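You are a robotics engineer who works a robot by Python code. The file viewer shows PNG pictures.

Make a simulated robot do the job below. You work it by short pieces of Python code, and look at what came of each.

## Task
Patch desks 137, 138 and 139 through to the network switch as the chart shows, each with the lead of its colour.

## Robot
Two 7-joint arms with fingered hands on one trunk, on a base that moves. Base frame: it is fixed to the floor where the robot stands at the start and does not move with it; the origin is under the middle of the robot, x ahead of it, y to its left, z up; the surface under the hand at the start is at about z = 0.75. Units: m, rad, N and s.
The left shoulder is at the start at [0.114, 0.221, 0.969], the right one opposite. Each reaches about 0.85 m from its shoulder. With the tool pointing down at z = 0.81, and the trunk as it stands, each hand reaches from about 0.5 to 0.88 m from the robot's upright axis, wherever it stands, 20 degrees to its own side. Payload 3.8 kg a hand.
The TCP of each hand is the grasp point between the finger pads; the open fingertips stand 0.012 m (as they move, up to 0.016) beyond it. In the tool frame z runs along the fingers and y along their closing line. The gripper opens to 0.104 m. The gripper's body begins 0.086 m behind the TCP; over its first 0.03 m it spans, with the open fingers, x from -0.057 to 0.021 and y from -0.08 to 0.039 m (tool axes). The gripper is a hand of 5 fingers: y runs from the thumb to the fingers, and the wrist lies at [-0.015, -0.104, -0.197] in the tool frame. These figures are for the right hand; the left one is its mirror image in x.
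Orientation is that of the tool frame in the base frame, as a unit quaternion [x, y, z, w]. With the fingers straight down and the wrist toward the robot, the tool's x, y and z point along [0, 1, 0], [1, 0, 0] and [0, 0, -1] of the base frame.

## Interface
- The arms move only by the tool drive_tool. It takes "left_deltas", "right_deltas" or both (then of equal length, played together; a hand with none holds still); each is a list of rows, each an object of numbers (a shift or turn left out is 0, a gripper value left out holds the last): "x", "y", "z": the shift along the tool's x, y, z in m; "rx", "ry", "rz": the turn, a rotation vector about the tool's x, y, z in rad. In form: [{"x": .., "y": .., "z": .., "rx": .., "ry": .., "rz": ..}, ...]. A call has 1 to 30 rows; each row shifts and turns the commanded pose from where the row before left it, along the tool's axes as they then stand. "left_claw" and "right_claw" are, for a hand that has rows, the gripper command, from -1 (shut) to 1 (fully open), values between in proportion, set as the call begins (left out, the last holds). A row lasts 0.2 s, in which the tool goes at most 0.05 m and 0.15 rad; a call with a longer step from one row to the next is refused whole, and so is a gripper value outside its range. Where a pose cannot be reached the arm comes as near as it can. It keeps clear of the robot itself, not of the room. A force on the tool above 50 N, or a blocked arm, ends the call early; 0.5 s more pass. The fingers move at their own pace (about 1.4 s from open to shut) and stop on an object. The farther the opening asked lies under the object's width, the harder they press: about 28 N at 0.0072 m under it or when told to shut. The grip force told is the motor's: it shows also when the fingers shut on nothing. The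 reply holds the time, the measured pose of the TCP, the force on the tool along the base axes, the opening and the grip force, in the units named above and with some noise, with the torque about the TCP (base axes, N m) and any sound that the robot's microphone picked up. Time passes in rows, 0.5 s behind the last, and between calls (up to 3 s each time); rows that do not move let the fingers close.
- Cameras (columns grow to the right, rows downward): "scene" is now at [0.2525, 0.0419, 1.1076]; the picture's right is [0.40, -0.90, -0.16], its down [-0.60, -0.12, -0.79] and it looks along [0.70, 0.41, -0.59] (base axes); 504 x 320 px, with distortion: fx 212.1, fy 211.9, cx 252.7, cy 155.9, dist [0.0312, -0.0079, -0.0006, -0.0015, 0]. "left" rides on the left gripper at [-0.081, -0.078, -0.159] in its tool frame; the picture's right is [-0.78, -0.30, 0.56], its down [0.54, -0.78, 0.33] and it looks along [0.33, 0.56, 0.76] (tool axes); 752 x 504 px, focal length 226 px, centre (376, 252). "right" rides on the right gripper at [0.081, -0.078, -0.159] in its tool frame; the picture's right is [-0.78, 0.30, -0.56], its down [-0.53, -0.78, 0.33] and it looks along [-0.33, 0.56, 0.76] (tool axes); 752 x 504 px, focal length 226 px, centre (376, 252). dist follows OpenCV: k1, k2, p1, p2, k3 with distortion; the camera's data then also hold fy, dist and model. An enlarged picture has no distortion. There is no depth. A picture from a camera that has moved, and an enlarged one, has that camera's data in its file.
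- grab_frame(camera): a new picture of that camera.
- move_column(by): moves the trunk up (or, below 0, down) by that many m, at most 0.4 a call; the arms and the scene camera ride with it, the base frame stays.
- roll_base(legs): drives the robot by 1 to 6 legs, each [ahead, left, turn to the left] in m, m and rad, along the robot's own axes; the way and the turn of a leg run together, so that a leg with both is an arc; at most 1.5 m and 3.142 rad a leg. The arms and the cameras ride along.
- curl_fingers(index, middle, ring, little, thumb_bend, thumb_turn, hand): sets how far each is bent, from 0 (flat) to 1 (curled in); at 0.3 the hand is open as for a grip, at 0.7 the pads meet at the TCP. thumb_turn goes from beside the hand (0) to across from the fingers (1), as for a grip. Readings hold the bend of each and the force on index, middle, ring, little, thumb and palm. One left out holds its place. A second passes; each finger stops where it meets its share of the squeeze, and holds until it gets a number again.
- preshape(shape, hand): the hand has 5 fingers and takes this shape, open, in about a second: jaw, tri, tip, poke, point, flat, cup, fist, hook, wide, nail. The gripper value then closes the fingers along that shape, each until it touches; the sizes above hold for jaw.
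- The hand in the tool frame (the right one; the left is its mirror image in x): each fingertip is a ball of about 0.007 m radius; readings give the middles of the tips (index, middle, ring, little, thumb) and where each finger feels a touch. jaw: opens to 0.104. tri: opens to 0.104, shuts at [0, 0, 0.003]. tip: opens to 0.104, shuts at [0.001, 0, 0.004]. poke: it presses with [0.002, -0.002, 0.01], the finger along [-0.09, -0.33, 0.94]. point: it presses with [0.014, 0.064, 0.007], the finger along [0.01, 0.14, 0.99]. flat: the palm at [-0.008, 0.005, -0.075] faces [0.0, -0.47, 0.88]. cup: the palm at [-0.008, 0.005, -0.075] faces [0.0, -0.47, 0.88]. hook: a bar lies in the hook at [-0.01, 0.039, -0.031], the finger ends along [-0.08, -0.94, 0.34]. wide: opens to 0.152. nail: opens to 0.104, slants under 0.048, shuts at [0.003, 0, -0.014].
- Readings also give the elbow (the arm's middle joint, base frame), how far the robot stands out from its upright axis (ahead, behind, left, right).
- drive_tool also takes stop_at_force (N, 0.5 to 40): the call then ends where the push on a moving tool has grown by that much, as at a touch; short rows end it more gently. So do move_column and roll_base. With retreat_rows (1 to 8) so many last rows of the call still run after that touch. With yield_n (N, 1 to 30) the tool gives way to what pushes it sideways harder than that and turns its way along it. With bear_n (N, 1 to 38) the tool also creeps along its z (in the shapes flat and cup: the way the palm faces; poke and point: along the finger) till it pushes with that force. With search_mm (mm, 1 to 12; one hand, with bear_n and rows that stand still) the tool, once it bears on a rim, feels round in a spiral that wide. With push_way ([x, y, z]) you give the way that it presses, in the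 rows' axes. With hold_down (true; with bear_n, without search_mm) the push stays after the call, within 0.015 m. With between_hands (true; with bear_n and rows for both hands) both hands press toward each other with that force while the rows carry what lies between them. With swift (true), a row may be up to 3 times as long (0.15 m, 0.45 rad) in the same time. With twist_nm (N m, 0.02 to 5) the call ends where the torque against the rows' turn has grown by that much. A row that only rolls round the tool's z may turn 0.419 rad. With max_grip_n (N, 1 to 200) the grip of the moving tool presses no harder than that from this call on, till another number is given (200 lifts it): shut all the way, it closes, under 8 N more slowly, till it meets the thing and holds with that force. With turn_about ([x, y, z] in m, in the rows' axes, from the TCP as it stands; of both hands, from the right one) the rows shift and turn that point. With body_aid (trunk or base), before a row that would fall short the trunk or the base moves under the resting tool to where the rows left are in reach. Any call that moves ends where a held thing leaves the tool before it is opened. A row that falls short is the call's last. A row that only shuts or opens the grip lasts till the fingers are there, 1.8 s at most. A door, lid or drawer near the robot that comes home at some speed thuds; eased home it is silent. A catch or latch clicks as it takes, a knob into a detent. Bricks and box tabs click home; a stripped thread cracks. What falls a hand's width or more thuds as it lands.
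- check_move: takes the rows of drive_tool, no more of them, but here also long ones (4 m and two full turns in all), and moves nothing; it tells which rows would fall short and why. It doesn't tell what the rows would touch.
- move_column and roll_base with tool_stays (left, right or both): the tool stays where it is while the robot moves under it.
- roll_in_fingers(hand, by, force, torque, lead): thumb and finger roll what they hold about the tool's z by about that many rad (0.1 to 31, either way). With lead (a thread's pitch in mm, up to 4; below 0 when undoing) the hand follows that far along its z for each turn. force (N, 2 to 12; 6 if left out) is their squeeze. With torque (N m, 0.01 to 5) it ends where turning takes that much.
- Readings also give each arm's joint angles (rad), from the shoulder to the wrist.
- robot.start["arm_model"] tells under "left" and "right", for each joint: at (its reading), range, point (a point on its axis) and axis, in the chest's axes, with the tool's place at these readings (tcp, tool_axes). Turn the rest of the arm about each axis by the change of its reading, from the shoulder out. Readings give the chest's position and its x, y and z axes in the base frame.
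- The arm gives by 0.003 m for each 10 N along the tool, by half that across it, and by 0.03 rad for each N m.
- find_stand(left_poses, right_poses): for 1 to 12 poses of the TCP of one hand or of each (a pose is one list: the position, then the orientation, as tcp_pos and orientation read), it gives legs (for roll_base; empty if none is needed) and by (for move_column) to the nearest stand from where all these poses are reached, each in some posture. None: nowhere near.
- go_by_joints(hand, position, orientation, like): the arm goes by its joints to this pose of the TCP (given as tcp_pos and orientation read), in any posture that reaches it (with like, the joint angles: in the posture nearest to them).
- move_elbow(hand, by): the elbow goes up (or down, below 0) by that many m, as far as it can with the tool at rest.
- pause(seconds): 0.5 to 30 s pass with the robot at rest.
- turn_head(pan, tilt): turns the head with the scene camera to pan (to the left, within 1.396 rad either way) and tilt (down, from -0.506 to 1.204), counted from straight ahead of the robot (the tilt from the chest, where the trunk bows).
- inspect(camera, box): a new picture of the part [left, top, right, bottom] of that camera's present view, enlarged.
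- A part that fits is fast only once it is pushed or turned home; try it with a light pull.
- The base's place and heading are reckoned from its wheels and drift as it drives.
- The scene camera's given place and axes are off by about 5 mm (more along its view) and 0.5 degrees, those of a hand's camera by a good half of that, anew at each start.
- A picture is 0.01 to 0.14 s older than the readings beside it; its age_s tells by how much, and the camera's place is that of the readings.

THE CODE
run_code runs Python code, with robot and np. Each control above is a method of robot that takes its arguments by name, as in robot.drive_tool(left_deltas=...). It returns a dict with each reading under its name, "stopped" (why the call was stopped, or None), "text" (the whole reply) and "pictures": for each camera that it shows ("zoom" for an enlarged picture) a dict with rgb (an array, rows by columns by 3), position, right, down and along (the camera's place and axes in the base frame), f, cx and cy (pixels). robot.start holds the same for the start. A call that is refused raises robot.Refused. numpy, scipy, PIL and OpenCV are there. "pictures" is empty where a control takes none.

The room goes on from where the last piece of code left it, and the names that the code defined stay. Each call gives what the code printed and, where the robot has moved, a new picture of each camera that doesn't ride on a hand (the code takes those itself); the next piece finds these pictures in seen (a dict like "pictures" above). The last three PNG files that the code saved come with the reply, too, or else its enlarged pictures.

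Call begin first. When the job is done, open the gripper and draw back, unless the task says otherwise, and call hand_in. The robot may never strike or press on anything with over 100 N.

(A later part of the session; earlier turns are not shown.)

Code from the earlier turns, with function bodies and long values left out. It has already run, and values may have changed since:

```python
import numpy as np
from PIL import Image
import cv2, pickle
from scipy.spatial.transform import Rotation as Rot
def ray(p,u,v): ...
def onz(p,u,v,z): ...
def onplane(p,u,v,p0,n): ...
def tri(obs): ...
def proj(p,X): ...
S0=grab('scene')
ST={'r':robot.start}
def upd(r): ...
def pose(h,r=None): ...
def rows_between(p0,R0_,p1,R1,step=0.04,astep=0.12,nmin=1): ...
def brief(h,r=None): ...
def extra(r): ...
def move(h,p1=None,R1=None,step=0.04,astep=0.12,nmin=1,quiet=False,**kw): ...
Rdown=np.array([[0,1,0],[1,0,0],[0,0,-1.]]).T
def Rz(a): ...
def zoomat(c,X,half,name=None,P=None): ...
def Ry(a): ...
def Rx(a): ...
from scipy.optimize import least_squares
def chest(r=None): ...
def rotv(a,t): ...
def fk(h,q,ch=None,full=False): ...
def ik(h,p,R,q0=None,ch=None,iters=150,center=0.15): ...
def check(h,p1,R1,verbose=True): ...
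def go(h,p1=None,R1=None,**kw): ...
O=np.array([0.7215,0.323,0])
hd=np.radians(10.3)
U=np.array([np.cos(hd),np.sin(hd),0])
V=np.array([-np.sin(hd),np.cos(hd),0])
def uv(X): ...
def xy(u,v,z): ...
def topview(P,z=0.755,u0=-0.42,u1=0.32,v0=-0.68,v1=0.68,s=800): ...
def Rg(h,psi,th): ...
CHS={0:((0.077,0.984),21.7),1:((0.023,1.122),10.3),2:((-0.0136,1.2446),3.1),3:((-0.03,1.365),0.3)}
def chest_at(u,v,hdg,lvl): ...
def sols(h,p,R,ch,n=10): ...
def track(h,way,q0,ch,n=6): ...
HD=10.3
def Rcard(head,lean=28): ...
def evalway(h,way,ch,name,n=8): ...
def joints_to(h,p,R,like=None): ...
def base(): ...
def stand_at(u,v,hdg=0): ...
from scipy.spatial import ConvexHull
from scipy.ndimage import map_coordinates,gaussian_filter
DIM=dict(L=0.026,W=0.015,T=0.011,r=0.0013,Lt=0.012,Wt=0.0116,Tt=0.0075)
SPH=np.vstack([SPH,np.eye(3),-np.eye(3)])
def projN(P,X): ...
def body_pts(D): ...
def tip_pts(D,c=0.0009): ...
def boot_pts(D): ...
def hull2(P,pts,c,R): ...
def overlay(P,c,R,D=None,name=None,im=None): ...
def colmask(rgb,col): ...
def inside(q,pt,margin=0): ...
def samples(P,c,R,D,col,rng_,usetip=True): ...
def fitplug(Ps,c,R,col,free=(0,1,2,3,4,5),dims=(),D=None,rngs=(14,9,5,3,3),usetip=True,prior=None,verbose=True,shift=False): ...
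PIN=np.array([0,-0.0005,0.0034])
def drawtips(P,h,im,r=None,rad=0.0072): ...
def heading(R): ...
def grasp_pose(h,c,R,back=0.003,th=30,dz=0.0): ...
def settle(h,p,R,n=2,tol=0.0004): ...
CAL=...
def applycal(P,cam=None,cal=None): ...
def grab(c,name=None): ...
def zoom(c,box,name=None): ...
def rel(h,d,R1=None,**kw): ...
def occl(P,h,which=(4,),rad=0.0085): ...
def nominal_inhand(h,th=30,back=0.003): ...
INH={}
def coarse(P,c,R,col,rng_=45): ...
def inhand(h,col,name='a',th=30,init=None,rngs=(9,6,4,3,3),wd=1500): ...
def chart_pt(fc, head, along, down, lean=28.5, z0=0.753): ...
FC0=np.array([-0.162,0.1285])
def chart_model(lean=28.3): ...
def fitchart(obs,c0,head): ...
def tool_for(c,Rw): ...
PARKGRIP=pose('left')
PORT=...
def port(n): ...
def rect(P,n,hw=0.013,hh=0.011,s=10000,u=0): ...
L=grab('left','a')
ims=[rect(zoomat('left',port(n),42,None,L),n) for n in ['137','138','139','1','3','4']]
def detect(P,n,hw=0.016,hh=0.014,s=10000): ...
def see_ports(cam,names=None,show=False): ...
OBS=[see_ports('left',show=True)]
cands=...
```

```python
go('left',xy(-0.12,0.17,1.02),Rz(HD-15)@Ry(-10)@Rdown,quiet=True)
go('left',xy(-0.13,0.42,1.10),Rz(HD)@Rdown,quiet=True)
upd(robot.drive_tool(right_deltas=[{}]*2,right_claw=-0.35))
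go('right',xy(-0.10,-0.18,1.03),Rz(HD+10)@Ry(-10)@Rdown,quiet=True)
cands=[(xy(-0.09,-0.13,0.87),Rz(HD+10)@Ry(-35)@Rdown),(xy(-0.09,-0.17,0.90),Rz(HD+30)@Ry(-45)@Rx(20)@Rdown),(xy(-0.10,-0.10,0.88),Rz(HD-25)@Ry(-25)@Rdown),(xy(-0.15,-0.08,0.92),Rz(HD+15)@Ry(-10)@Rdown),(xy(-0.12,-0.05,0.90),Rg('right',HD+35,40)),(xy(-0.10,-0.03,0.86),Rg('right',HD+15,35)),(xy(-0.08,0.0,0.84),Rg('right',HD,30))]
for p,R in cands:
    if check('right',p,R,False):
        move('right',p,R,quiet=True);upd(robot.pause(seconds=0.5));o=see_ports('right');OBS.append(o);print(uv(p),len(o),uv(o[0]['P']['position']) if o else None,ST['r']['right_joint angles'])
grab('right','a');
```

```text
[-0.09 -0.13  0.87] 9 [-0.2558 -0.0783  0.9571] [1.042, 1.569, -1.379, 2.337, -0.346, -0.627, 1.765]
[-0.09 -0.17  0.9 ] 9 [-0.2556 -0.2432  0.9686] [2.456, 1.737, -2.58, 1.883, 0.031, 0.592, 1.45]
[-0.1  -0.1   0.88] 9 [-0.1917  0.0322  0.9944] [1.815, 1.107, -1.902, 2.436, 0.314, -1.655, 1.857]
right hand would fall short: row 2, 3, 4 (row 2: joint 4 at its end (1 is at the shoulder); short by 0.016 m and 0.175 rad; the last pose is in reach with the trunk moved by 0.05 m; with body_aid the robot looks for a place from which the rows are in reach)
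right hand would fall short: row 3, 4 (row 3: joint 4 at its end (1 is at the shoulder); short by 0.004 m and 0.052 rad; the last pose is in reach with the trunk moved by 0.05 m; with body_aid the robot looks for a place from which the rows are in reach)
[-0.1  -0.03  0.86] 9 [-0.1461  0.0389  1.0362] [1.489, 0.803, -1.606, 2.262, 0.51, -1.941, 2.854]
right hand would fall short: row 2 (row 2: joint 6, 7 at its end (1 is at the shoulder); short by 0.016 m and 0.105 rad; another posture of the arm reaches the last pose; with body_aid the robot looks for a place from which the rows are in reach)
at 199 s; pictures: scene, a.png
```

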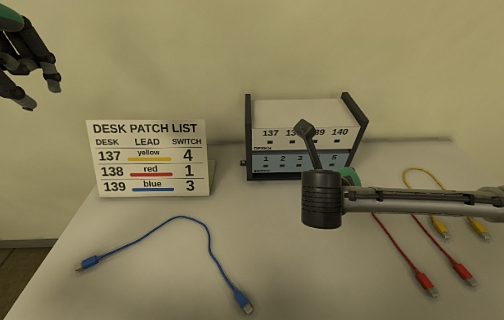

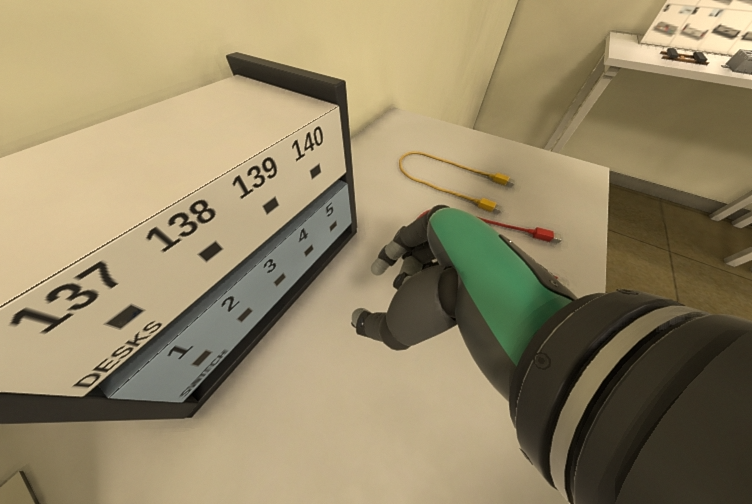

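```python
def port_model(n,x):
    du,dv,dh,z1,z2,s1,s2,du2,dv2=x
    a=hd+dh;Uu=np.array([np.cos(a),np.sin(a),0]);Vv=np.array([-np.sin(a),np.cos(a),0]);o=O+du*U+dv*V
    if len(n)==3: return o+Vv*(138.5-int(n))*s1+[0,0,z1]
    return o+Uu*du2+Vv*((3-int(n))*s2+dv2)+[0,0,z2]
def reproj(d,X,cal,fs=1):
    P=d['P'];p,R=P['raw'];R2=R@Rot.from_rotvec(cal[3:6]).as_matrix();Y=R2.T@(X-p-R@cal[:3])
    return (np.array([P['cx'],P['cy']])+fs*P['f']*Y[:2]/Y[2]-d['px'])/P['f']*Y[2]*1000
def ba(OBS,x0):
    def f(x):
        o=[reproj(d,port_model(d['n'],x[:9]),x[9:15] if d['P']['cam']=='left' else x[15:21]) for ob in OBS for d in ob]
        return np.r_[np.concatenate(o),x[9:12]/0.003*0.3,x[12:15]/0.005*0.3,x[15:18]/0.003*0.3,x[18:21]/0.005*0.3]
    s=least_squares(f,x0,x_scale=0.001,loss='soft_l1',f_scale=0.5);return s
x0=np.r_[0,0,0,0.905,0.82,0.055,0.045,0,0,np.zeros(12)]
s=ba(OBS,x0);x=s.x
print('rack',x[:9]*1000);print('L',x[9:15]*1000,'R',x[15:21]*1000)
for ob in OBS:
    e=np.array([reproj(d,port_model(d['n'],x[:9]),x[9:15] if d['P']['cam']=='left' else x[15:21]) for d in ob]);print(ob[0]['P']['cam'],e.mean(0).round(2),e.std(0).round(2))
```

```text
rack [  0.1217  -2.8361  12.8768 902.5718 817.795   55.8765  45.894    0.1823  -0.2353]
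L [-0.9728  1.9669  0.1386 -2.0653  3.0097 -0.3482] R [-1.1118  4.898   0.2556  4.0438  0.184  -2.6965]
left [0.33 0.11] [0.13 0.15]
left [-0.66 -0.23] [0.07 0.05]
left [ 0.09 -0.3 ] [0.14 0.05]
left [0.14 0.66] [0.13 0.06]
left [ 0.11 -0.31] [0.06 0.1 ]
left [-0.19  0.2 ] [0.16 0.1 ]
right [-0.18 -0.4 ] [0.18 0.11]
right [0.04 0.03] [0.03 0.04]
right [0.01 0.3 ] [0.17 0.06]
right [0.12 0.03] [0.23 0.21]
at 199 s; pictures: none, as the robot has not moved
```

```python
CAL['left']=dict(t=x[9:12].copy(),w=x[12:15].copy());CAL['right']=dict(t=x[15:18].copy(),w=x[18:21].copy())
def setframe(du,dv,dh):
    global O,U,V,hd,HD
    O=O+du*U+dv*V;hd=hd+dh;HD=np.degrees(hd)
    U=np.array([np.cos(hd),np.sin(hd),0]);V=np.array([-np.sin(hd),np.cos(hd),0])
fc=xy(*FC0,0);pk=PARKGRIP[0].copy();hold=HD
print('leg',uv(onz(S0,155,310,0)))
setframe(x[0],x[1],x[2])
FC0=uv(fc)[:2];HEAD0=-18.3+hold-HD;PARK_UV=uv(pk);PARK_R=Rz(-HD)@PARKGRIP[1];print(FC0,HEAD0,PARK_UV)
PORT={str(n):((138.5-n)*0.056,0.9027) for n in range(137,141)};PORT.update({str(n):((3-n)*0.046,0.8177) for n in range(1,6)})
p,R=pose('right');z=zoomat('right',p,42);Image.fromarray(drawtips(z,'right',z['rgb'].copy())).save('a.png')
CHS[1.5]=((0.003,1.183),6.3)
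def chest_at(u,v,hdg,lvl):
    (cx,cz),pit=CHS[lvl];R=Rz(HD+hdg)
    return xy(u,v,0)+R@np.array([cx,0,cz]),R@Ry(pit)
h='right'
for lvl in (1,1.5,2):
  for su,sv in [(-0.62,0.12),(-0.62,0.22),(-0.68,0.3)]:
    ch=chest_at(su,sv,0,lvl);o=[]
    for n in ['1','4','139']:
        best=[]
        for q0 in ([1.0,0.2,-0.8,1.5,-0.3,-1.6,2.0],[0.6,0,-0.3,1.5,-0.6,-1.5,2.0]):
            q,e,mg,el=ik(h,port(n)-U*0.017,Rg(h,HD,30),q0,ch,iters=80)
            if e<0.002: best.append((round(mg,2),q.round(1).tolist()))
        o.append((n,max(best) if best else None))
    print(lvl,su,sv,[(a,(float(b[0]),b[1]) if b else None) for a,b in o])
print(ST['r']['chest position'],ST['r']['trunk travel left (down, up)'])
```

```text
leg [-0.288   0.5271  0.    ]
[-0.1604  0.1334] -19.03778374906483 [0.049  0.4001 0.913 ]
1 -0.62 0.12 [('1', (0.13, [0.8, -0.3, -0.6, 1.2, -0.7, -1.9, 2.2])), ('4', (0.26, [0.6, -0.1, -0.3, 1.6, -0.8, -1.7, 1.9])), ('139', (0.13, [0.7, -0.2, -0.3, 1.6, -0.9, -1.9, 1.7]))]
1 -0.62 0.22 [('1', (0.23, [0.6, -0.2, -0.4, 1.5, -0.8, -1.8, 1.9])), ('4', (0.37, [0.5, -0.0, -0.1, 1.7, -0.7, -1.6, 1.7])), ('139', (0.23, [0.7, -0.1, -0.1, 1.8, -0.8, -1.8, 1.5]))]
1 -0.68 0.3 [('1', (0.34, [0.8, -0.0, -0.3, 1.4, -0.6, -1.7, 1.9])), ('4', (0.5, [0.7, 0.1, -0.0, 1.4, -0.5, -1.5, 1.7])), ('139', (0.37, [0.8, 0.0, -0.0, 1.5, -0.6, -1.6, 1.5]))]
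1.5 -0.62 0.12 [('1', (0.16, [0.8, -0.2, -0.7, 1.0, -0.5, -1.7, 2.4])), ('4', (0.34, [0.6, -0.1, -0.4, 1.4, -0.7, -1.6, 2.0])), ('139', (0.24, [0.6, -0.2, -0.4, 1.5, -0.8, -1.8, 1.9]))]
1.5 -0.62 0.22 [('1', (0.29, [0.6, -0.1, -0.5, 1.3, -0.7, -1.7, 2.1])), ('4', (0.46, [0.5, 0.1, -0.3, 1.5, -0.6, -1.5, 1.9])), ('139', (0.34, [0.6, -0.1, -0.2, 1.6, -0.7, -1.7, 1.7]))]
1.5 -0.68 0.3 [('1', (0.43, [0.8, 0.0, -0.4, 1.1, -0.5, -1.5, 2.1])), ('4', (0.62, [0.7, 0.3, -0.3, 1.2, -0.4, -1.4, 1.9])), ('139', (0.48, [0.7, 0.1, -0.1, 1.4, -0.6, -1.5, 1.7]))]
2 -0.62 0.12 [('1', (0.11, [0.9, -0.3, -0.8, 0.6, -0.4, -1.5, 2.5])), ('4', (0.37, [0.6, -0.0, -0.5, 1.1, -0.6, -1.5, 2.2])), ('139', (0.32, [0.6, -0.1, -0.4, 1.3, -0.6, -1.7, 2.1]))]
2 -0.62 0.22 [('1', (0.31, [0.6, -0.1, -0.5, 1.0, -0.6, -1.5, 2.3])), ('4', (0.52, [0.5, 0.1, -0.3, 1.3, -0.5, -1.4, 2.1])), ('139', (0.42, [0.5, 0.1, -0.3, 1.5, -0.6, -1.6, 1.9]))]
2 -0.68 0.3 [('1', (0.4, [0.8, 0.0, -0.5, 0.8, -0.4, -1.3, 2.3])), ('4', (0.62, [0.7, 0.2, -0.4, 0.9, -0.4, -1.2, 2.1])), ('139', (0.58, [0.7, 0.2, -0.3, 1.1, -0.3, -1.4, 1.9]))]
[0.1433, 0.3481, 1.1091] [-0.184, 0.272]
at 199 s; pictures: a.png
```

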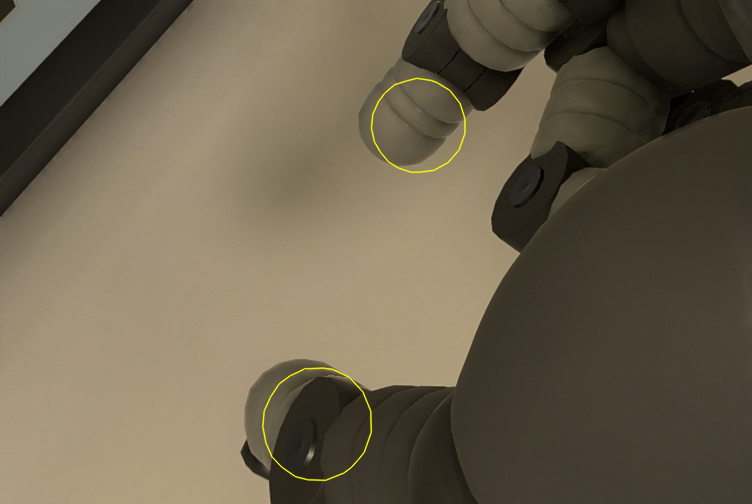

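```python
r=ST['r'];p,R=pose('right')
TIPOBS=[(dict(P=z,px=np.array(px,float)),p+R@np.array(r['right_fingertips'][i])) for i,px in ((0,(406,119)),(4,(299,415)))]
def ba(OBS,x0):
    def f(x):
        o=[reproj(d,port_model(d['n'],x[:9]),x[9:15] if d['P']['cam']=='left' else x[15:21]) for ob in OBS for d in ob]
        o+=[1.5*reproj(d,X,x[15:21]) for d,X in TIPOBS]
        return np.r_[np.concatenate(o),x[9:12]/0.003*0.6,x[12:15]/0.005*0.6,x[15:18]/0.003*0.6,x[18:21]/0.005*0.6]
    return least_squares(f,x0,x_scale=0.001)
s=ba(OBS,x0);x=s.x
print('rack',x[:9]*1000);print('L',x[9:15]*1000,'R',x[15:21]*1000,[reproj(d,X,x[15:21]) for d,X in TIPOBS])
for ob in OBS:
    e=np.array([reproj(d,port_model(d['n'],x[:9]),x[9:15] if d['P']['cam']=='left' else x[15:21]) for d in ob]);print(ob[0]['P']['cam'],e.mean(0).round(2),e.std(0).round(2))
for lvl,su,sv in [(1.5,-0.68,-0.22),(1.25,-0.66,-0.2)]:
    CHS[1.25]=((0.012,1.15),8.3)
    ch=chest_at(su,sv,0,lvl);print('stand',lvl,su,sv);h='left'
    evalway(h,[(xy(-0.30,0.14,0.76),Rg(h,222+HD,30)),(xy(-0.25,0.08,0.82),Rg(h,280+HD,30)),(xy(-0.1,0.0,0.82),Rg(h,360+HD,30)),(xy(-0.017,0,0.822),Rg(h,360+HD,30))],ch,'blue',12)
    h='right'
    evalway(h,[(xy(-0.265,-0.215,0.76),Rg(h,188+HD,30)),(xy(-0.22,-0.15,0.82),Rg(h,120+HD,30))],ch,'red',12)
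    evalway(h,[(xy(-0.15,-0.322,0.76),Rg(h,180+HD,30)),(xy(-0.2,-0.25,0.82),Rg(h,120+HD,30))],ch,'yel',12)
```

```text
rack [ -0.1351  -0.1334   0.3976 902.6762 817.5712  56.1365  46.1261   0.226   -0.2198]
L [-1.8681  2.4983 -0.4788 -0.7722  5.2392 -0.0138] R [ 0.8203  5.4437 -0.5472  5.1046 -4.0378 -3.2422] [array([0.7669, 0.5372]), array([1.2133, 0.4536])]
left [0.38 0.14] [0.12 0.22]
left [-0.68 -0.22] [0.12 0.09]
left [ 0.05 -0.39] [0.28 0.09]
left [0.16 0.55] [0.08 0.04]
left [ 0.32 -0.26] [0.09 0.04]
left [-0.18  0.13] [0.18 0.12]
right [-0.36 -0.22] [0.26 0.11]
right [-0.01 -0.06] [0.11 0.04]
right [-0.04  0.45] [0.38 0.11]
right [-0.08 -0.4 ] [0.23 0.17]
stand 1.5 -0.68 -0.22
   blue [ 0.15  0.89 -0.07  1.34  1.72 -1.45 -0.92] 0.56 0.35 [ 0.72 -0.05 -0.26  1.14 -0.65 -1.46  1.98] [-0.45 -0.02  0.96]
   blue [ 0.23  0.46  0.39  1.34  1.17 -1.83 -0.96] 0.17 0.24 [ 0.72 -0.07 -0.23  1.14 -0.68 -1.45  1.97] [-0.45 -0.03  0.96]
   red [ 1.17  0.27 -1.49  0.97 -1.12  1.34  2.11] 0.67 0.0 [ 1.89  0.3  -2.43  1.71 -0.17 -0.11  2.75] [-0.35 -0.51  1.22]
   red [ 1.14  0.27 -1.44  0.97  1.97 -1.36 -1.02] 0.65 0.75 [ 1.05  0.58 -1.38  1.71  1.04 -0.67  0.75] [-0.42 -0.58  1.03]
   red [ 0.94  0.2  -1.02  0.97  1.59 -1.54 -0.98] 0.47 0.6 [ 0.74  0.47 -0.99  1.71  0.93 -0.89  0.55] [-0.47 -0.55  0.97]
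stand 1.25 -0.66 -0.2
   blue [-0.05  1.01  0.03  1.6   1.83 -1.36 -0.81] 0.65 0.22 [ 0.68 -0.09 -0.27  1.35 -0.7  -1.6   1.91] [-0.44 -0.01  0.91]
   blue [-0.88  2.    0.09  1.6  -0.    0.84  1.62] 0.28 0.1 [ 0.74  0.07 -0.46  1.35 -0.48 -1.68  2.03] [-0.42  0.03  0.92]
   red [ 1.42  0.45 -1.79  1.29 -0.86  1.17  2.15] 0.77 0.06 [ 2.06  0.38 -2.47  1.91 -0.09 -0.15  2.69] [-0.34 -0.51  1.22]
   red [ 1.09  0.44 -1.28  1.29  1.85 -1.4  -0.86] 0.6 0.6 [ 0.97  0.68 -1.22  1.91  0.99 -0.8   0.77] [-0.42 -0.58  0.99]
   yel [ 1.37  0.31 -1.65  0.57 -0.84  1.52  1.86] 0.49 0.0 [ 2.06  0.7  -2.5   1.91 -0.58  0.05  2.93] [-0.38 -0.6   1.2 ]
   yel [ 1.06  0.1  -0.3   0.57  1.01 -1.85 -1.26] 0.16 0.2 [ 0.37  0.42 -0.35  1.91  0.97 -1.28  0.16] [-0.52 -0.53  0.89]
at 199 s; pictures: none, as the robot has not moved
```

```python
CAL['left']=dict(t=x[9:12].copy(),w=x[12:15].copy());CAL['right']=dict(t=x[15:18].copy(),w=x[18:21].copy())
PORT={str(n):((138.5-n)*0.056,0.9027) for n in range(137,141)};PORT.update({str(n):((3-n)*0.046,0.8176) for n in range(1,6)})
go('right',xy(-0.10,-0.12,0.93),Rz(HD-25)@Ry(-15)@Rdown,quiet=True)
go('right',xy(-0.13,-0.22,1.05),Rz(HD)@Rdown,quiet=True)
print(ST['r']['right_joint angles'],uv(ST['r']['right_elbow']),ST['r']['left_joint angles'],uv(ST['r']['left_elbow']))
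r=upd(robot.roll_base(legs=[[-0.07,0,0]]));extra(r)
r=upd(robot.move_column(by=0.04));extra(r)
stand_at(-0.66,-0.20)
upd(robot.turn_head(pan=0.25,tilt=0.6))
print(ST['r']['chest position']);brief('left');brief('right')
```

```text
[2.0, 1.566, -1.391, 2.121, 1.456, -1.377, 0.553] [-0.5069 -0.3756  1.1253] [1.641, 1.332, -0.846, 2.1, 1.424, -1.634, 0.7] [-0.4295  0.6366  1.1189]
base [0.1112 0.0002 0.179 ] [-0.6609 -0.1971  0.    ] None
[0.1213, 0.0041, 1.1492]
left t 210.1 p [0.5132 0.3754 1.1389] F [0.4, 0.3, 0.9] M [-0.01, 0.0, 0.0] w 0.0315 g 0.0 stop: None
right t 210.1 p [ 0.6301 -0.2597  1.0893] F [-0.5, -0.1, 0.0] M [0.03, -0.02, -0.02] w 0.0336 g 0.0 stop: None
at 210 s; pictures: scene
```

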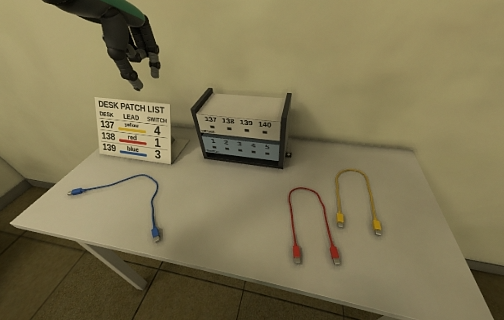

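```python
def reloc(obs,apply=True,usez=True):
    ds=[d for o in obs for d in o]
    def f(y):
        a=hd+y[2];Vv=np.array([-np.sin(a),np.cos(a),0]);o=O+y[0]*U+y[1]*V;out=[]
        for d in ds:
            c=CAL[d['P']['cam']];out.append(reproj(d,o+Vv*PORT[d['n']][0]+[0,0,PORT[d['n']][1]+y[3]],np.r_[c['t'],c['w']]))
        return np.r_[np.concatenate(out),y[3]*1000*(1 if usez else 10)]
    s=least_squares(f,np.zeros(4),x_scale=0.001,loss='soft_l1',f_scale=0.7);y=s.x
    print('reloc du,dv mm',(y[:2]*1000).round(2),'dh deg',round(np.degrees(y[2]),2),'dz',round(y[3]*1000,2),'rms',np.sqrt(np.mean(s.fun**2)).round(2),'n',[len(o) for o in obs])
    if apply: setframe(*y[:3])
    return y
def detect_wide(cam):
    return see_ports(cam)
go('left',xy(-0.14,0.06,0.95),Rg('left',HD-60,25),quiet=True);upd(robot.pause(seconds=0.5))
o1=see_ports('left',show=True)
print(ST['r']['left_joint angles'],uv(ST['r']['left_elbow']))
print(check('left',xy(-0.08,0,0.83),Rg('left',HD,30)))
grab('left','a');
```

```text
137 [0.     0.0901 0.9016] [12.99  8.94] 0.94
138 [-0.      0.034   0.9017] [13.05  8.94] 0.94
139 [-0.     -0.0223  0.9018] [13.02  8.94] 0.94
140 [-0.     -0.0785  0.902 ] [13.03  8.97] 0.94
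1 [0.     0.0978 0.8166] [13.01  8.95] 0.97
2 [-0.      0.0517  0.8167] [13.01  8.89] 0.96
3 [-0.      0.0056  0.8168] [12.98  8.9 ] 0.97
4 [ 0.     -0.0405  0.8169] [13.03  8.91] 0.97
5 [ 0.     -0.0866  0.817 ] [13.03  8.91] 0.97
[0.679, 1.267, -0.557, 2.187, 0.81, -1.185, 1.51] [-0.5335  0.2957  1.0751]
every row is in reach
True
at 212 s; pictures: scene, a.png
```

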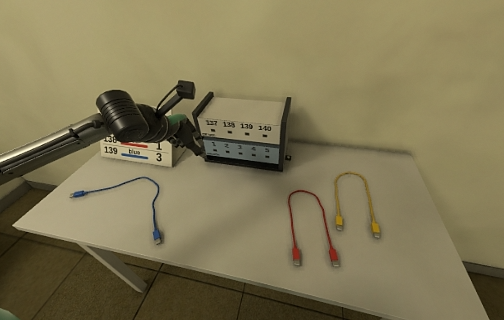

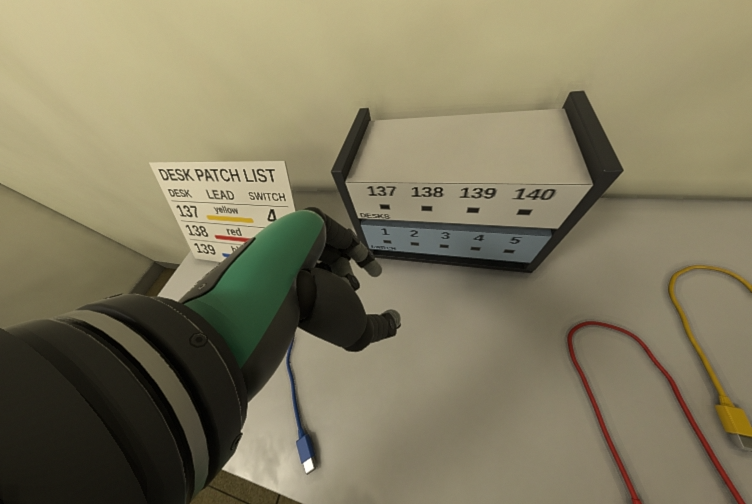

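```python
reloc([o1])
Ri=Rg('left',HD,30)
go('left',xy(-0.09,0,0.825),Ri,quiet=True);upd(robot.pause(seconds=0.5))
o2=see_ports('left');reloc([o1,o2])
go('left',xy(-0.04,0,0.822),Ri,quiet=True);upd(robot.pause(seconds=0.5))
o3=see_ports('left',show=True)
print(ST['r']['left_joint angles'],uv(ST['r']['left_elbow']))
grab('left','a')
Ro=Rz(HD+45)@Ry(-45)@Rdown
print(check('right',xy(-0.05,-0.25,0.95),Ro))
```

```text
reloc du,dv mm [-0.6   5.71] dh deg 0.1 dz -0.07 rms 0.13 n [9]
reloc du,dv mm [-0.65  0.05] dh deg -0.1 dz -0.05 rms 0.34 n [9, 9]
137 [-0.      0.0875  0.9001] [13.4   9.12] 0.9
138 [0.     0.0306 0.9001] [13.24  9.1 ] 0.92
139 [ 0.     -0.0264  0.9002] [13.25  9.1 ] 0.91
140 [ 0.     -0.0834  0.9002] [13.29  9.13] 0.92
1 [0.     0.0944 0.8148] [12.96  8.92] 0.95
2 [-0.      0.048   0.8149] [13.16  8.98] 0.95
3 [-0.      0.0015  0.8149] [13.17  8.95] 0.94
4 [-0.     -0.045   0.8149] [13.18  8.94] 0.96
5 [-0.     -0.0916  0.8149] [13.19  8.94] 0.96
[0.876, 0.382, -0.881, 1.464, -0.037, -1.798, 2.349] [-0.4066  0.1067  0.9579]
every row is in reach
True
at 217 s; pictures: scene, a.png
```

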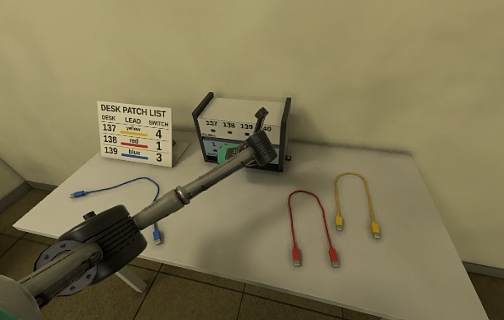

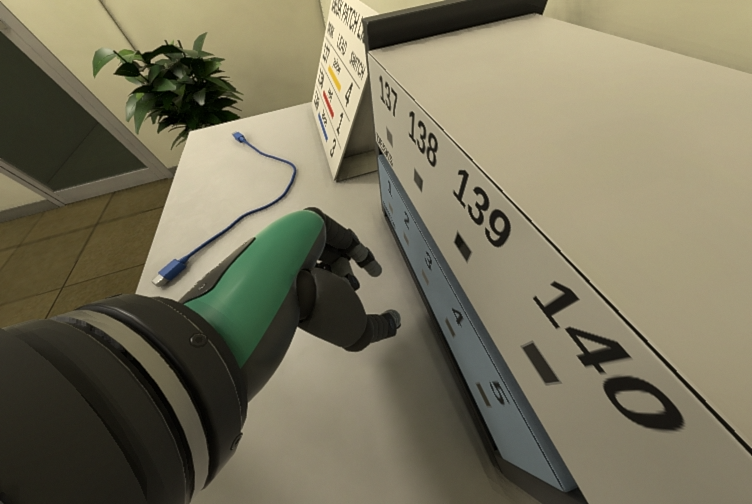

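```python
go('right',xy(-0.05,-0.25,0.95),Ro,quiet=True)
go('right',xy(-0.03,-0.225,0.83),Ro,quiet=True);upd(robot.pause(seconds=0.5))
print(ST['r']['right_joint angles'],uv(ST['r']['right_elbow']))
F=grab('right','a');print(uv(F['position']))
o4=see_ports('right',show=True)
z=zoomat('right',port('3')-U*0.02,42);Image.fromarray(drawtips(z,'left',z['rgb'].copy())).save('b.png')
```

```text
[0.958, 0.627, -1.232, 1.389, 0.326, 0.112, 0.668] [-0.4217 -0.5718  0.9896]
[-0.2025 -0.2895  0.886 ]
138 [0.     0.0295 0.9034] [13.21  9.07] 0.92
139 [-0.     -0.0274  0.9034] [13.05  8.99] 0.94
140 [-0.     -0.084   0.9033] [12.99  8.96] 0.95
3 [0.     0.0007 0.8181] [13.13  9.02] 0.97
4 [-0.     -0.0459  0.8182] [13.08  9.01] 0.97
5 [-0.     -0.0923  0.8183] [13.06  9.  ] 0.97
at 221 s; pictures: scene, a.png, b.png
```

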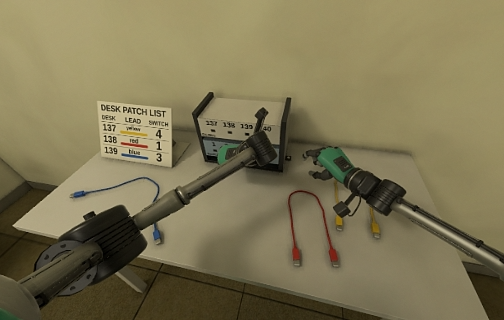

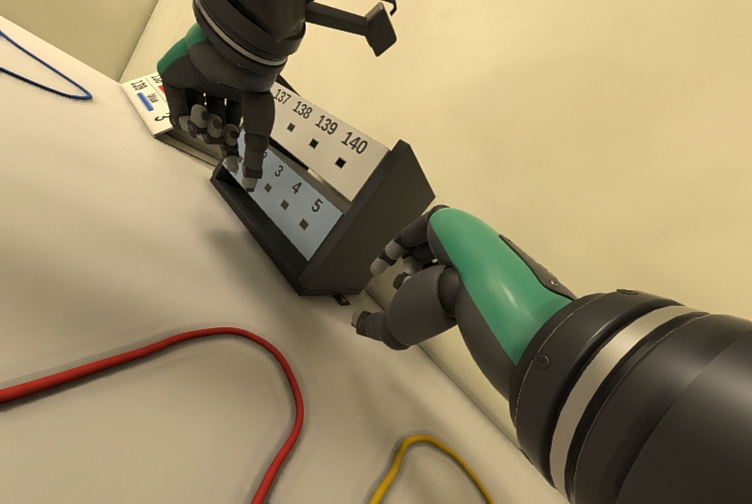

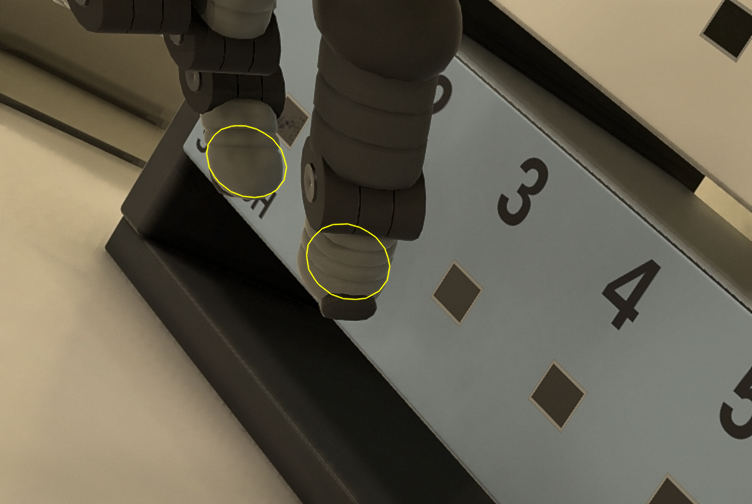

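```python
reloc([o2,o3,o4])
ZP=0.7563
def findplug(P,c0,psi0,col,roll=0,dpsi=30,rng_=70):
    m=colmask(P['rgb'],col);best=None
    c0=np.array(c0,float)
    for ps in np.arange(psi0-dpsi,psi0+dpsi+1,4):
        R=Rz(ps)@Rx(roll);c=coarse(P,c0,R,col,rng_)
        u,v=projN(P,c[None])[0];c=onz(P,u,v,c0[2])
        q,_=hull2(P,body_pts(DIM),c,R);t=np.zeros(m.shape,np.uint8);cv2.fillConvexPoly(t,np.round(q).astype(np.int32),1)
        sc=((2*m-1)*t).sum()
        if best is None or sc>best[0]: best=(sc,c,R)
    return best[1],best[2]
def tableplug(cam,c0,psi0,col,name='a',roll=0,dpsi=30,occ=True):
    z=zoomat(cam,c0,42)
    if occ: occl(z,cam,(0,4))
    c0=np.array(c0,float);c0[2]=ZP if roll==0 else ZP+0.001
    c,R=findplug(z,c0,psi0,col,roll,dpsi)
    c,R,_=fitplug([z],c,R,col,free=(0,1,5) if roll==0 else (0,2,4),rngs=(9,6,4,3))
    Image.fromarray(drawtips(z,cam,overlay(z,c,R))).save(name+'.png');return c,R,z
S=grab('scene');Image.fromarray(topview(S,z=0.756)).save('c.png')
go('left',xy(-0.15,0.06,0.87),Rg('left',HD+300,30),quiet=True)
go('left',xy(-0.27,0.17,0.82),Rg('left',HD+222,30),quiet=True)
print(ST['r']['left_joint angles'],uv(ST['r']['left_elbow']))
c,R,z=tableplug('left',xy(-0.305,0.14,ZP),HD+222,'blue')
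grab('left','b');
```

```text
reloc du,dv mm [-0.74 -0.05] dh deg 0.03 dz 0.22 rms 0.41 n [9, 9, 6]
[0.55, 1.433, -0.784, 1.497, 2.34, -1.189, -0.967] [-0.5628  0.3041  1.1057]
fit n [118] mad px 0.27 c [-0.2969  0.1561  0.7563] ypr [-138.3    0.     0. ] {}
at 226 s; pictures: scene, c.png, a.png, b.png
```

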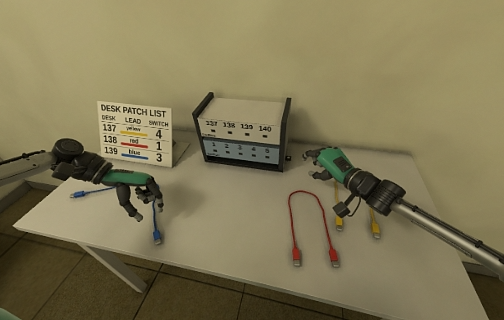

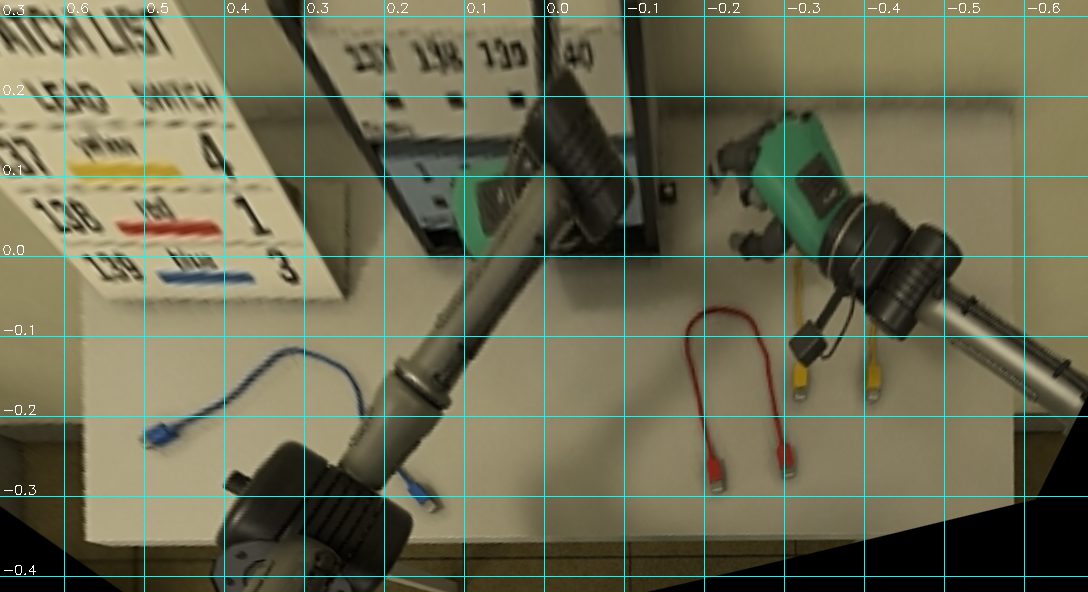

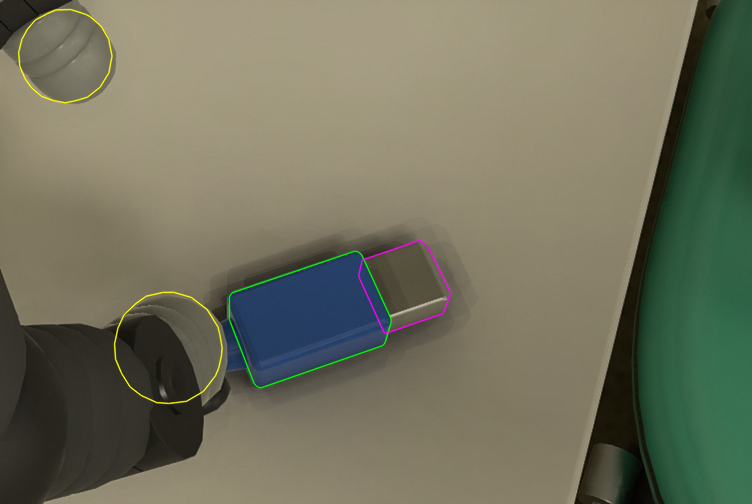

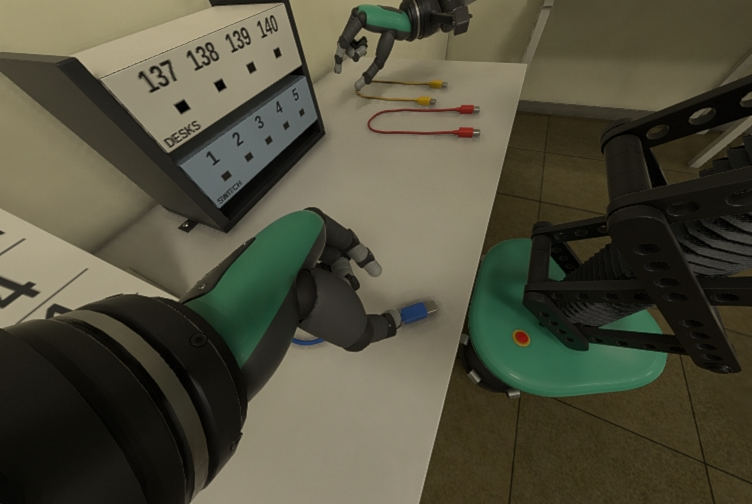

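```python
def checkway(h,W):
    rows=[];a,b=pose(h)
    for q,Q in W: rows+=rows_between(a,b,np.array(q,float),Q,0.06,0.2);a,b=np.array(q,float),Q
    if len(rows)>30:
        rows=[];a,b=pose(h)
        for q,Q in W: rows+=rows_between(a,b,np.array(q,float),Q,0.12,0.35);a,b=np.array(q,float),Q
    t=robot.check_move(**{h+'_deltas':rows})['text'];print(len(rows),t.split('\n')[0]);return t.startswith('every row')
def goway(h,W,step=0.03,astep=0.11,**kw):
    rows=[];a,b=pose(h)
    for q,Q in W: rows+=rows_between(a,b,np.array(q,float),Q,step,astep);a,b=np.array(q,float),Q
    for i in range(0,len(rows),30):
        r=upd(robot.drive_tool(**{h+'_deltas':rows[i:i+30]},**kw))
        if r['stopped'] or 'out of reach' in r['text']: extra(r);break
    p,R=pose(h);print(h,'t',r['time'],'at',uv(p),'err mm',((p-a)*1000).round(1),'deg',round(np.degrees(Rot.from_matrix(R.T@b).magnitude()),2),'F',r[h+'_wrist_force'],'g',r[h+'_gripper_force'],'q',r[h+'_joint angles'])
    return r
def claw(h,c,n=3,**kw):
    r=upd(robot.drive_tool(**{h+'_deltas':[{}]*n,h+'_claw':c},**kw));return r
def lower_on(h,c,R,col,back=0.003,th=30,roll=0):
    pg,Rt=grasp_pose(h,c,R,back,th)
    go(h,pg+[0,0,0.04],Rt,quiet=True);go(h,pg+[0,0,0.012],Rt,quiet=True,step=0.015)
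    c,R,z=tableplug(h,c,heading(R),col,'a',roll=roll,dpsi=4)
    pg,Rt=grasp_pose(h,c,R,back,th)
    move(h,pg+[0,0,0.008],Rt,quiet=True)
    r=move(h,pg+[0,0,-0.001],Rt,step=0.001,stop_at_force=2.0,quiet=True)
    p,Q=pose(h);print('pinch',uv(p+Q@PIN),'offset in plug frame',(R.T@(p+Q@PIN-c)*1000).round(1),r[h+'_finger forces'])
    z=zoomat(h,c,42);Image.fromarray(drawtips(z,h,overlay(z,c,R))).save('b.png')
    return c,R
cB,RB=lower_on('left',c,R,'blue')
def pre(h,n,d,th=30):
    cl,Rl=nominal_inhand(h,th);Rt=Rg(h,HD,th)
    return port(n)-U*(DIM['L']/2+DIM['Lt']+d)-Rt@cl,Rt
p,R=pose('left')
WB=[(p+[0,0,0.03],R),(xy(-0.24,0.09,0.81),Rg('left',HD+270,30)),(xy(-0.15,0.02,0.825),Rg('left',HD+330,30)),pre('left','3',0.04),pre('left','3',0.012)]
checkway('left',WB+[pre('left','3',-0.014)])
```

```text
fit n [142] mad px 0.27 c [-0.2972  0.1575  0.7563] ypr [-138.2    0.     0. ] {}
   >> left joints allow a turn about the tool's z of: [1.92, -3.84]
   >> stopped in row 7 (left hand): the force on the tool changed by as much as was asked; the commanded pose now lies on the row's line, as far along as the tool got
left t 230.0 p [0.4006 0.4273 0.7621] F [-0.2, 0.8, 0.6] M [0.0, 0.04, 0.03] w 0.0316 g 0.1 stop: stopped in row 7 (left hand): the force on the tool changed by as much as was asked; the commanded pose now lies on the row's line, as far along as the tool got
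   err mm [0.2005 0.9004 3.8555] deg 0.28
pinch [-0.2946  0.1603  0.7591] offset in plug frame [-3.9 -0.4  2.8] [0.1, 0.0, 0.0, 0.1, 0.9, 0.0]
17 every row is in reach
at 230 s; pictures: scene, a.png, b.png
```

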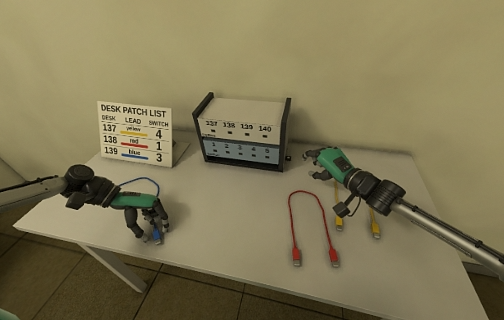

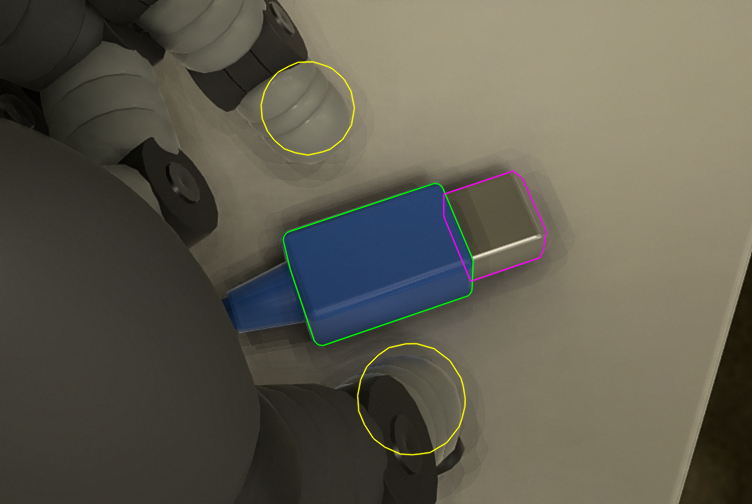

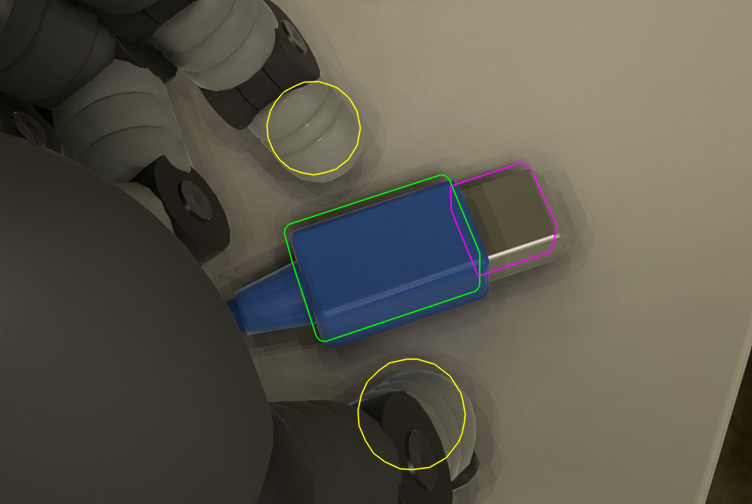

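```python
def camfix(ds,n):
    # small camera correction that makes the seen sockets agree with the rack model
    if not ds: return None
    cam=ds[0]['P']['cam'];c=CAL[cam];b=np.r_[c['t'],c['w']]
    def f(y):
        o=[reproj(d,port(d['n']),b+y)/(0.15+1.5*np.linalg.norm(port(d['n'])-port(n))) for d in ds]
        return np.r_[np.concatenate(o),y[:3]/(0.001 if cam!='scene' else 0.004),y[3:]/(0.003 if cam!='scene' else 0.008)]
    s=least_squares(f,np.zeros(6),x_scale=0.001,loss='soft_l1',f_scale=1.5);y=b+s.x
    return dict(t=y[:3],w=y[3:]),np.round(s.x*1000,1)
OTHER={'left':'right','right':'left'}
def hand_occ(P,h,rad=0.0095):
    r=P['st'];p,R=pose(h,r);m=np.zeros(P['rgb'].shape[:2],np.uint8)
    side=(R.T@(P['position']-p))[1]
    i=4 if side<0 else 0
    t=np.array(r[h+'_fingertips'][i]);sg=-1 if i==4 else 1
    pts=np.vstack([t+rad*SPH,t+[0,sg*0.003,0.004]+rad*0.8*SPH,t+[0,sg*0.008,-0.02]+(rad+0.002)*SPH])
    q=projN(P,pts@R.T+p);q=q[ConvexHull(q).vertices];cv2.fillConvexPoly(m,np.round(q).astype(np.int32),1)
    P['_occ']=m.astype(bool);return P
def drawport(P,im,n):
    c=port(n);q=projN(P,np.array([c+V*a*0.0065+np.array([0,0,b*0.0045]) for a,b in((1,1),(1,-1),(-1,-1),(-1,1))]))
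    cv2.polylines(im,[np.round(q*16).astype(np.int32)],True,(0,255,255),1,cv2.LINE_AA,4);return im
def measure(h,n,col,cams=None,init=None,usetip=True,th=30):
    cams=cams or (h,OTHER[h]);p,R=pose(h)
    c0,R0_=init or INH.get(h) or nominal_inhand(h,th);c=p+R@c0;Rp=R@R0_
    Ps=[]
    for cam in cams:
        ds=see_ports(cam);ds=[d for d in ds if abs(d['size'][0]-0.013)<0.0007 and abs(d['size'][1]-0.009)<0.0007]
        z=zoomat(cam,c+Rp[:,0]*0.012,42 if cam!='scene' else 27);fx=camfix(ds,n)
        if fx: applycal(z,cam,fx[0])
        print('  ',cam,[d['n'] for d in ds],fx[1] if fx else None)
        Ps.append(hand_occ(z,h))
    c=coarse(Ps[0],c,Rp,col,30)
    c,Rp,_=fitplug(Ps[:1],c,Rp,col,rngs=(8,),free=(0,1,5),verbose=False)
    c,Rp,_=fitplug(Ps,c,Rp,col,rngs=(12,8,5,3,3),usetip=usetip)
    INH[h]=(R.T@(c-p),R.T@Rp)
    tip=c+Rp[:,0]*(DIM['L']/2+DIM['Lt']);e=uv(tip)-uv(port(n))
    ypr=Rot.from_matrix(Rz(HD).T@Rp).as_euler('ZYX',degrees=True)
    ft=np.array(ST['r'][h+'_fingertips']);mid=(ft[0]+ft[4])/2
    print('  TIP rel port (u,v,z) mm',(e*1000).round(2),'ypr',ypr.round(1),'pinch in plug',(INH[h][1].T@(mid-INH[h][0])*1000).round(1))
    for P,nm in zip(Ps,'abc'): Image.fromarray(drawport(P,overlay(P,c,Rp),n)).save(nm+'.png')
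    return e,ypr
def align(h,n,e,ypr,d,rot=True):
    p,R=pose(h);cl,Rl=INH[h];tl=cl+Rl[:,0]*(DIM['L']/2+DIM['Lt'])
    Rt=Rz(HD)@Rl.T if rot else R
    return move(h,port(n)-U*d-Rt@tl,Rt,step=0.004,astep=0.04,nmin=2,quiet=True)
def pinch(h):
    claw(h,-0.6,2);r=claw(h,-1,6,max_grip_n=200);print('grip',r[h+'_gripper_force'],r[h+'_width'],r[h+'_finger forces']);INH.pop(h,None)
pinch('left')
p,R=pose('left');move('left',p+[0,0,0.012],R,step=0.006,quiet=True)
c,Rp,z=inhand('left','blue','c')
if ST['r']['left_width']>0.008:
    goway('left',WB)
    e,ypr=measure('left','3','blue')
```

```text
grip 12.4 0.0101 [12.3, 0.0, 0.0, 0.1, 12.7, 0.0]
fit n [112] mad px 0.23 c [-0.2982  0.1584  0.7714] ypr [-140.3   -1.4    1.2] {}
  mid [-1.1 -1.2  3.3] pinch in plug frame mm [-3.8  0.7 -0.8] turn vs nominal (yaw,pitch,roll) [-2.3 -1.6  1.2]
left t 240.8 at [-0.0419 -0.0004  0.8257] err mm [-0.2 -1.   1.9] deg 0.17 F [0.0, -0.3, 0.4] g 12.5 q [0.698, 0.187, -0.562, 1.475, -0.374, -1.758, 2.107]
   left ['137', '138', '139', '140', '1', '2', '3', '4', '5'] [-0.1  0.2 -0.2 -0.4 -1.7  1. ]
   right ['138', '139', '140', '3', '4', '5'] [-0.9 -0.3 -0.1 -2.4  0.3  1. ]
fit n [99, 41] mad px 0.26 c [-0.0363 -0.0005  0.8193] ypr [-6.  -4.4 -1.4] {}
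  TIP rel port (u,v,z) mm [-11.63  -3.05   3.68] ypr [-6.  -4.4 -1.4] pinch in plug [-2.6 -1.5  4.2]
at 242 s; pictures: scene, c.png, a.png, b.png
```

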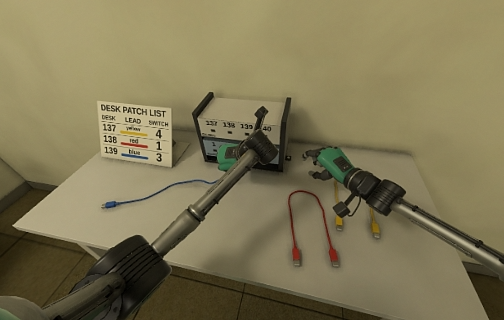

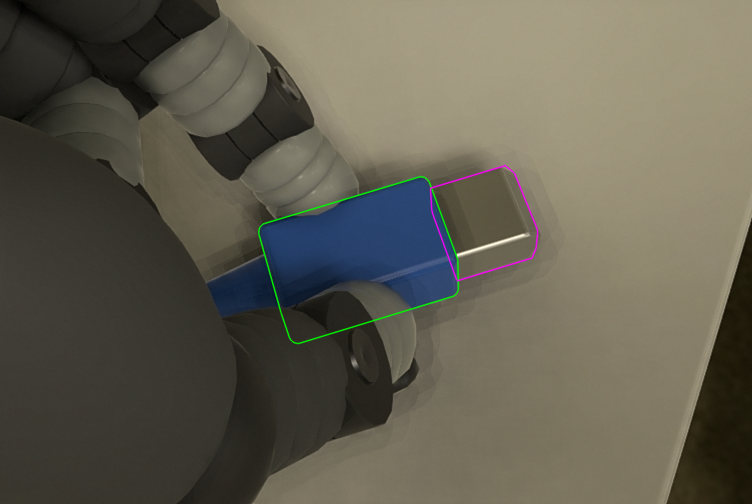

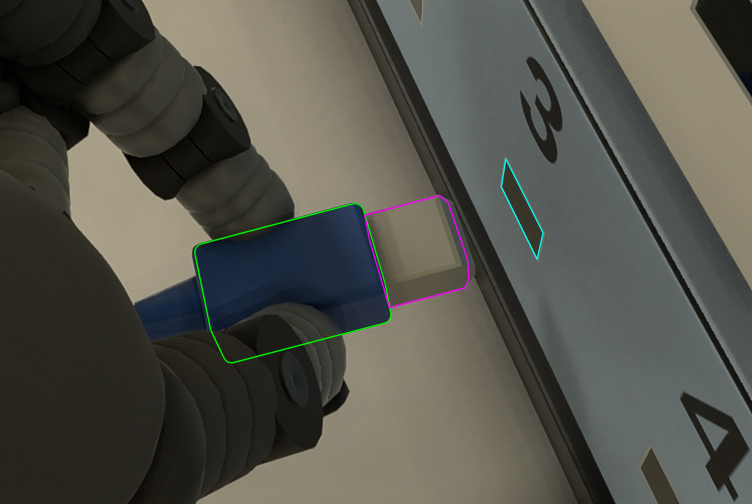

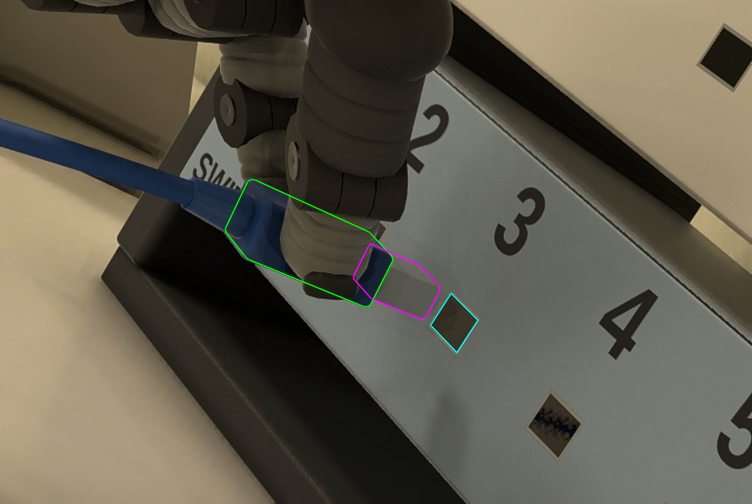

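```python
align('left','3',e,ypr,0.005)
e,ypr=measure('left','3','blue')
if max(abs(e[1]),abs(e[2]))>0.0006 or np.abs(ypr).max()>2:
    align('left','3',e,ypr,0.004)
    e,ypr=measure('left','3','blue')
```

```text
left ['137', '138', '139', '140'] [-0.9 -0.4 -1.1  0.4 -1.4 -1.2]
   right ['138', '139', '140', '4', '5'] [-0.9 -0.3 -0.1 -2.2 -0.   1.6]
fit n [103, 41] mad px 0.28 c [-0.0295  0.      0.8172] ypr [ 3.2 -3.7  0.3] {}
  TIP rel port (u,v,z) mm [-4.65  1.4   1.2 ] ypr [ 3.2 -3.7  0.3] pinch in plug [-3.3  0.4  3.6]
   left [] None
   right ['139', '140', '4', '5'] [-0.6  0.  -0.2 -1.  -1.   0.9]
fit n [95, 25] mad px 0.32 c [-0.0269 -0.0011  0.8177] ypr [ 1.  -0.6  1.3] {}
  TIP rel port (u,v,z) mm [-2.04 -0.73  0.34] ypr [ 1.  -0.6  1.3] pinch in plug [-4.1  1.4  2.8]
at 251 s; pictures: scene, a.png, b.png
```

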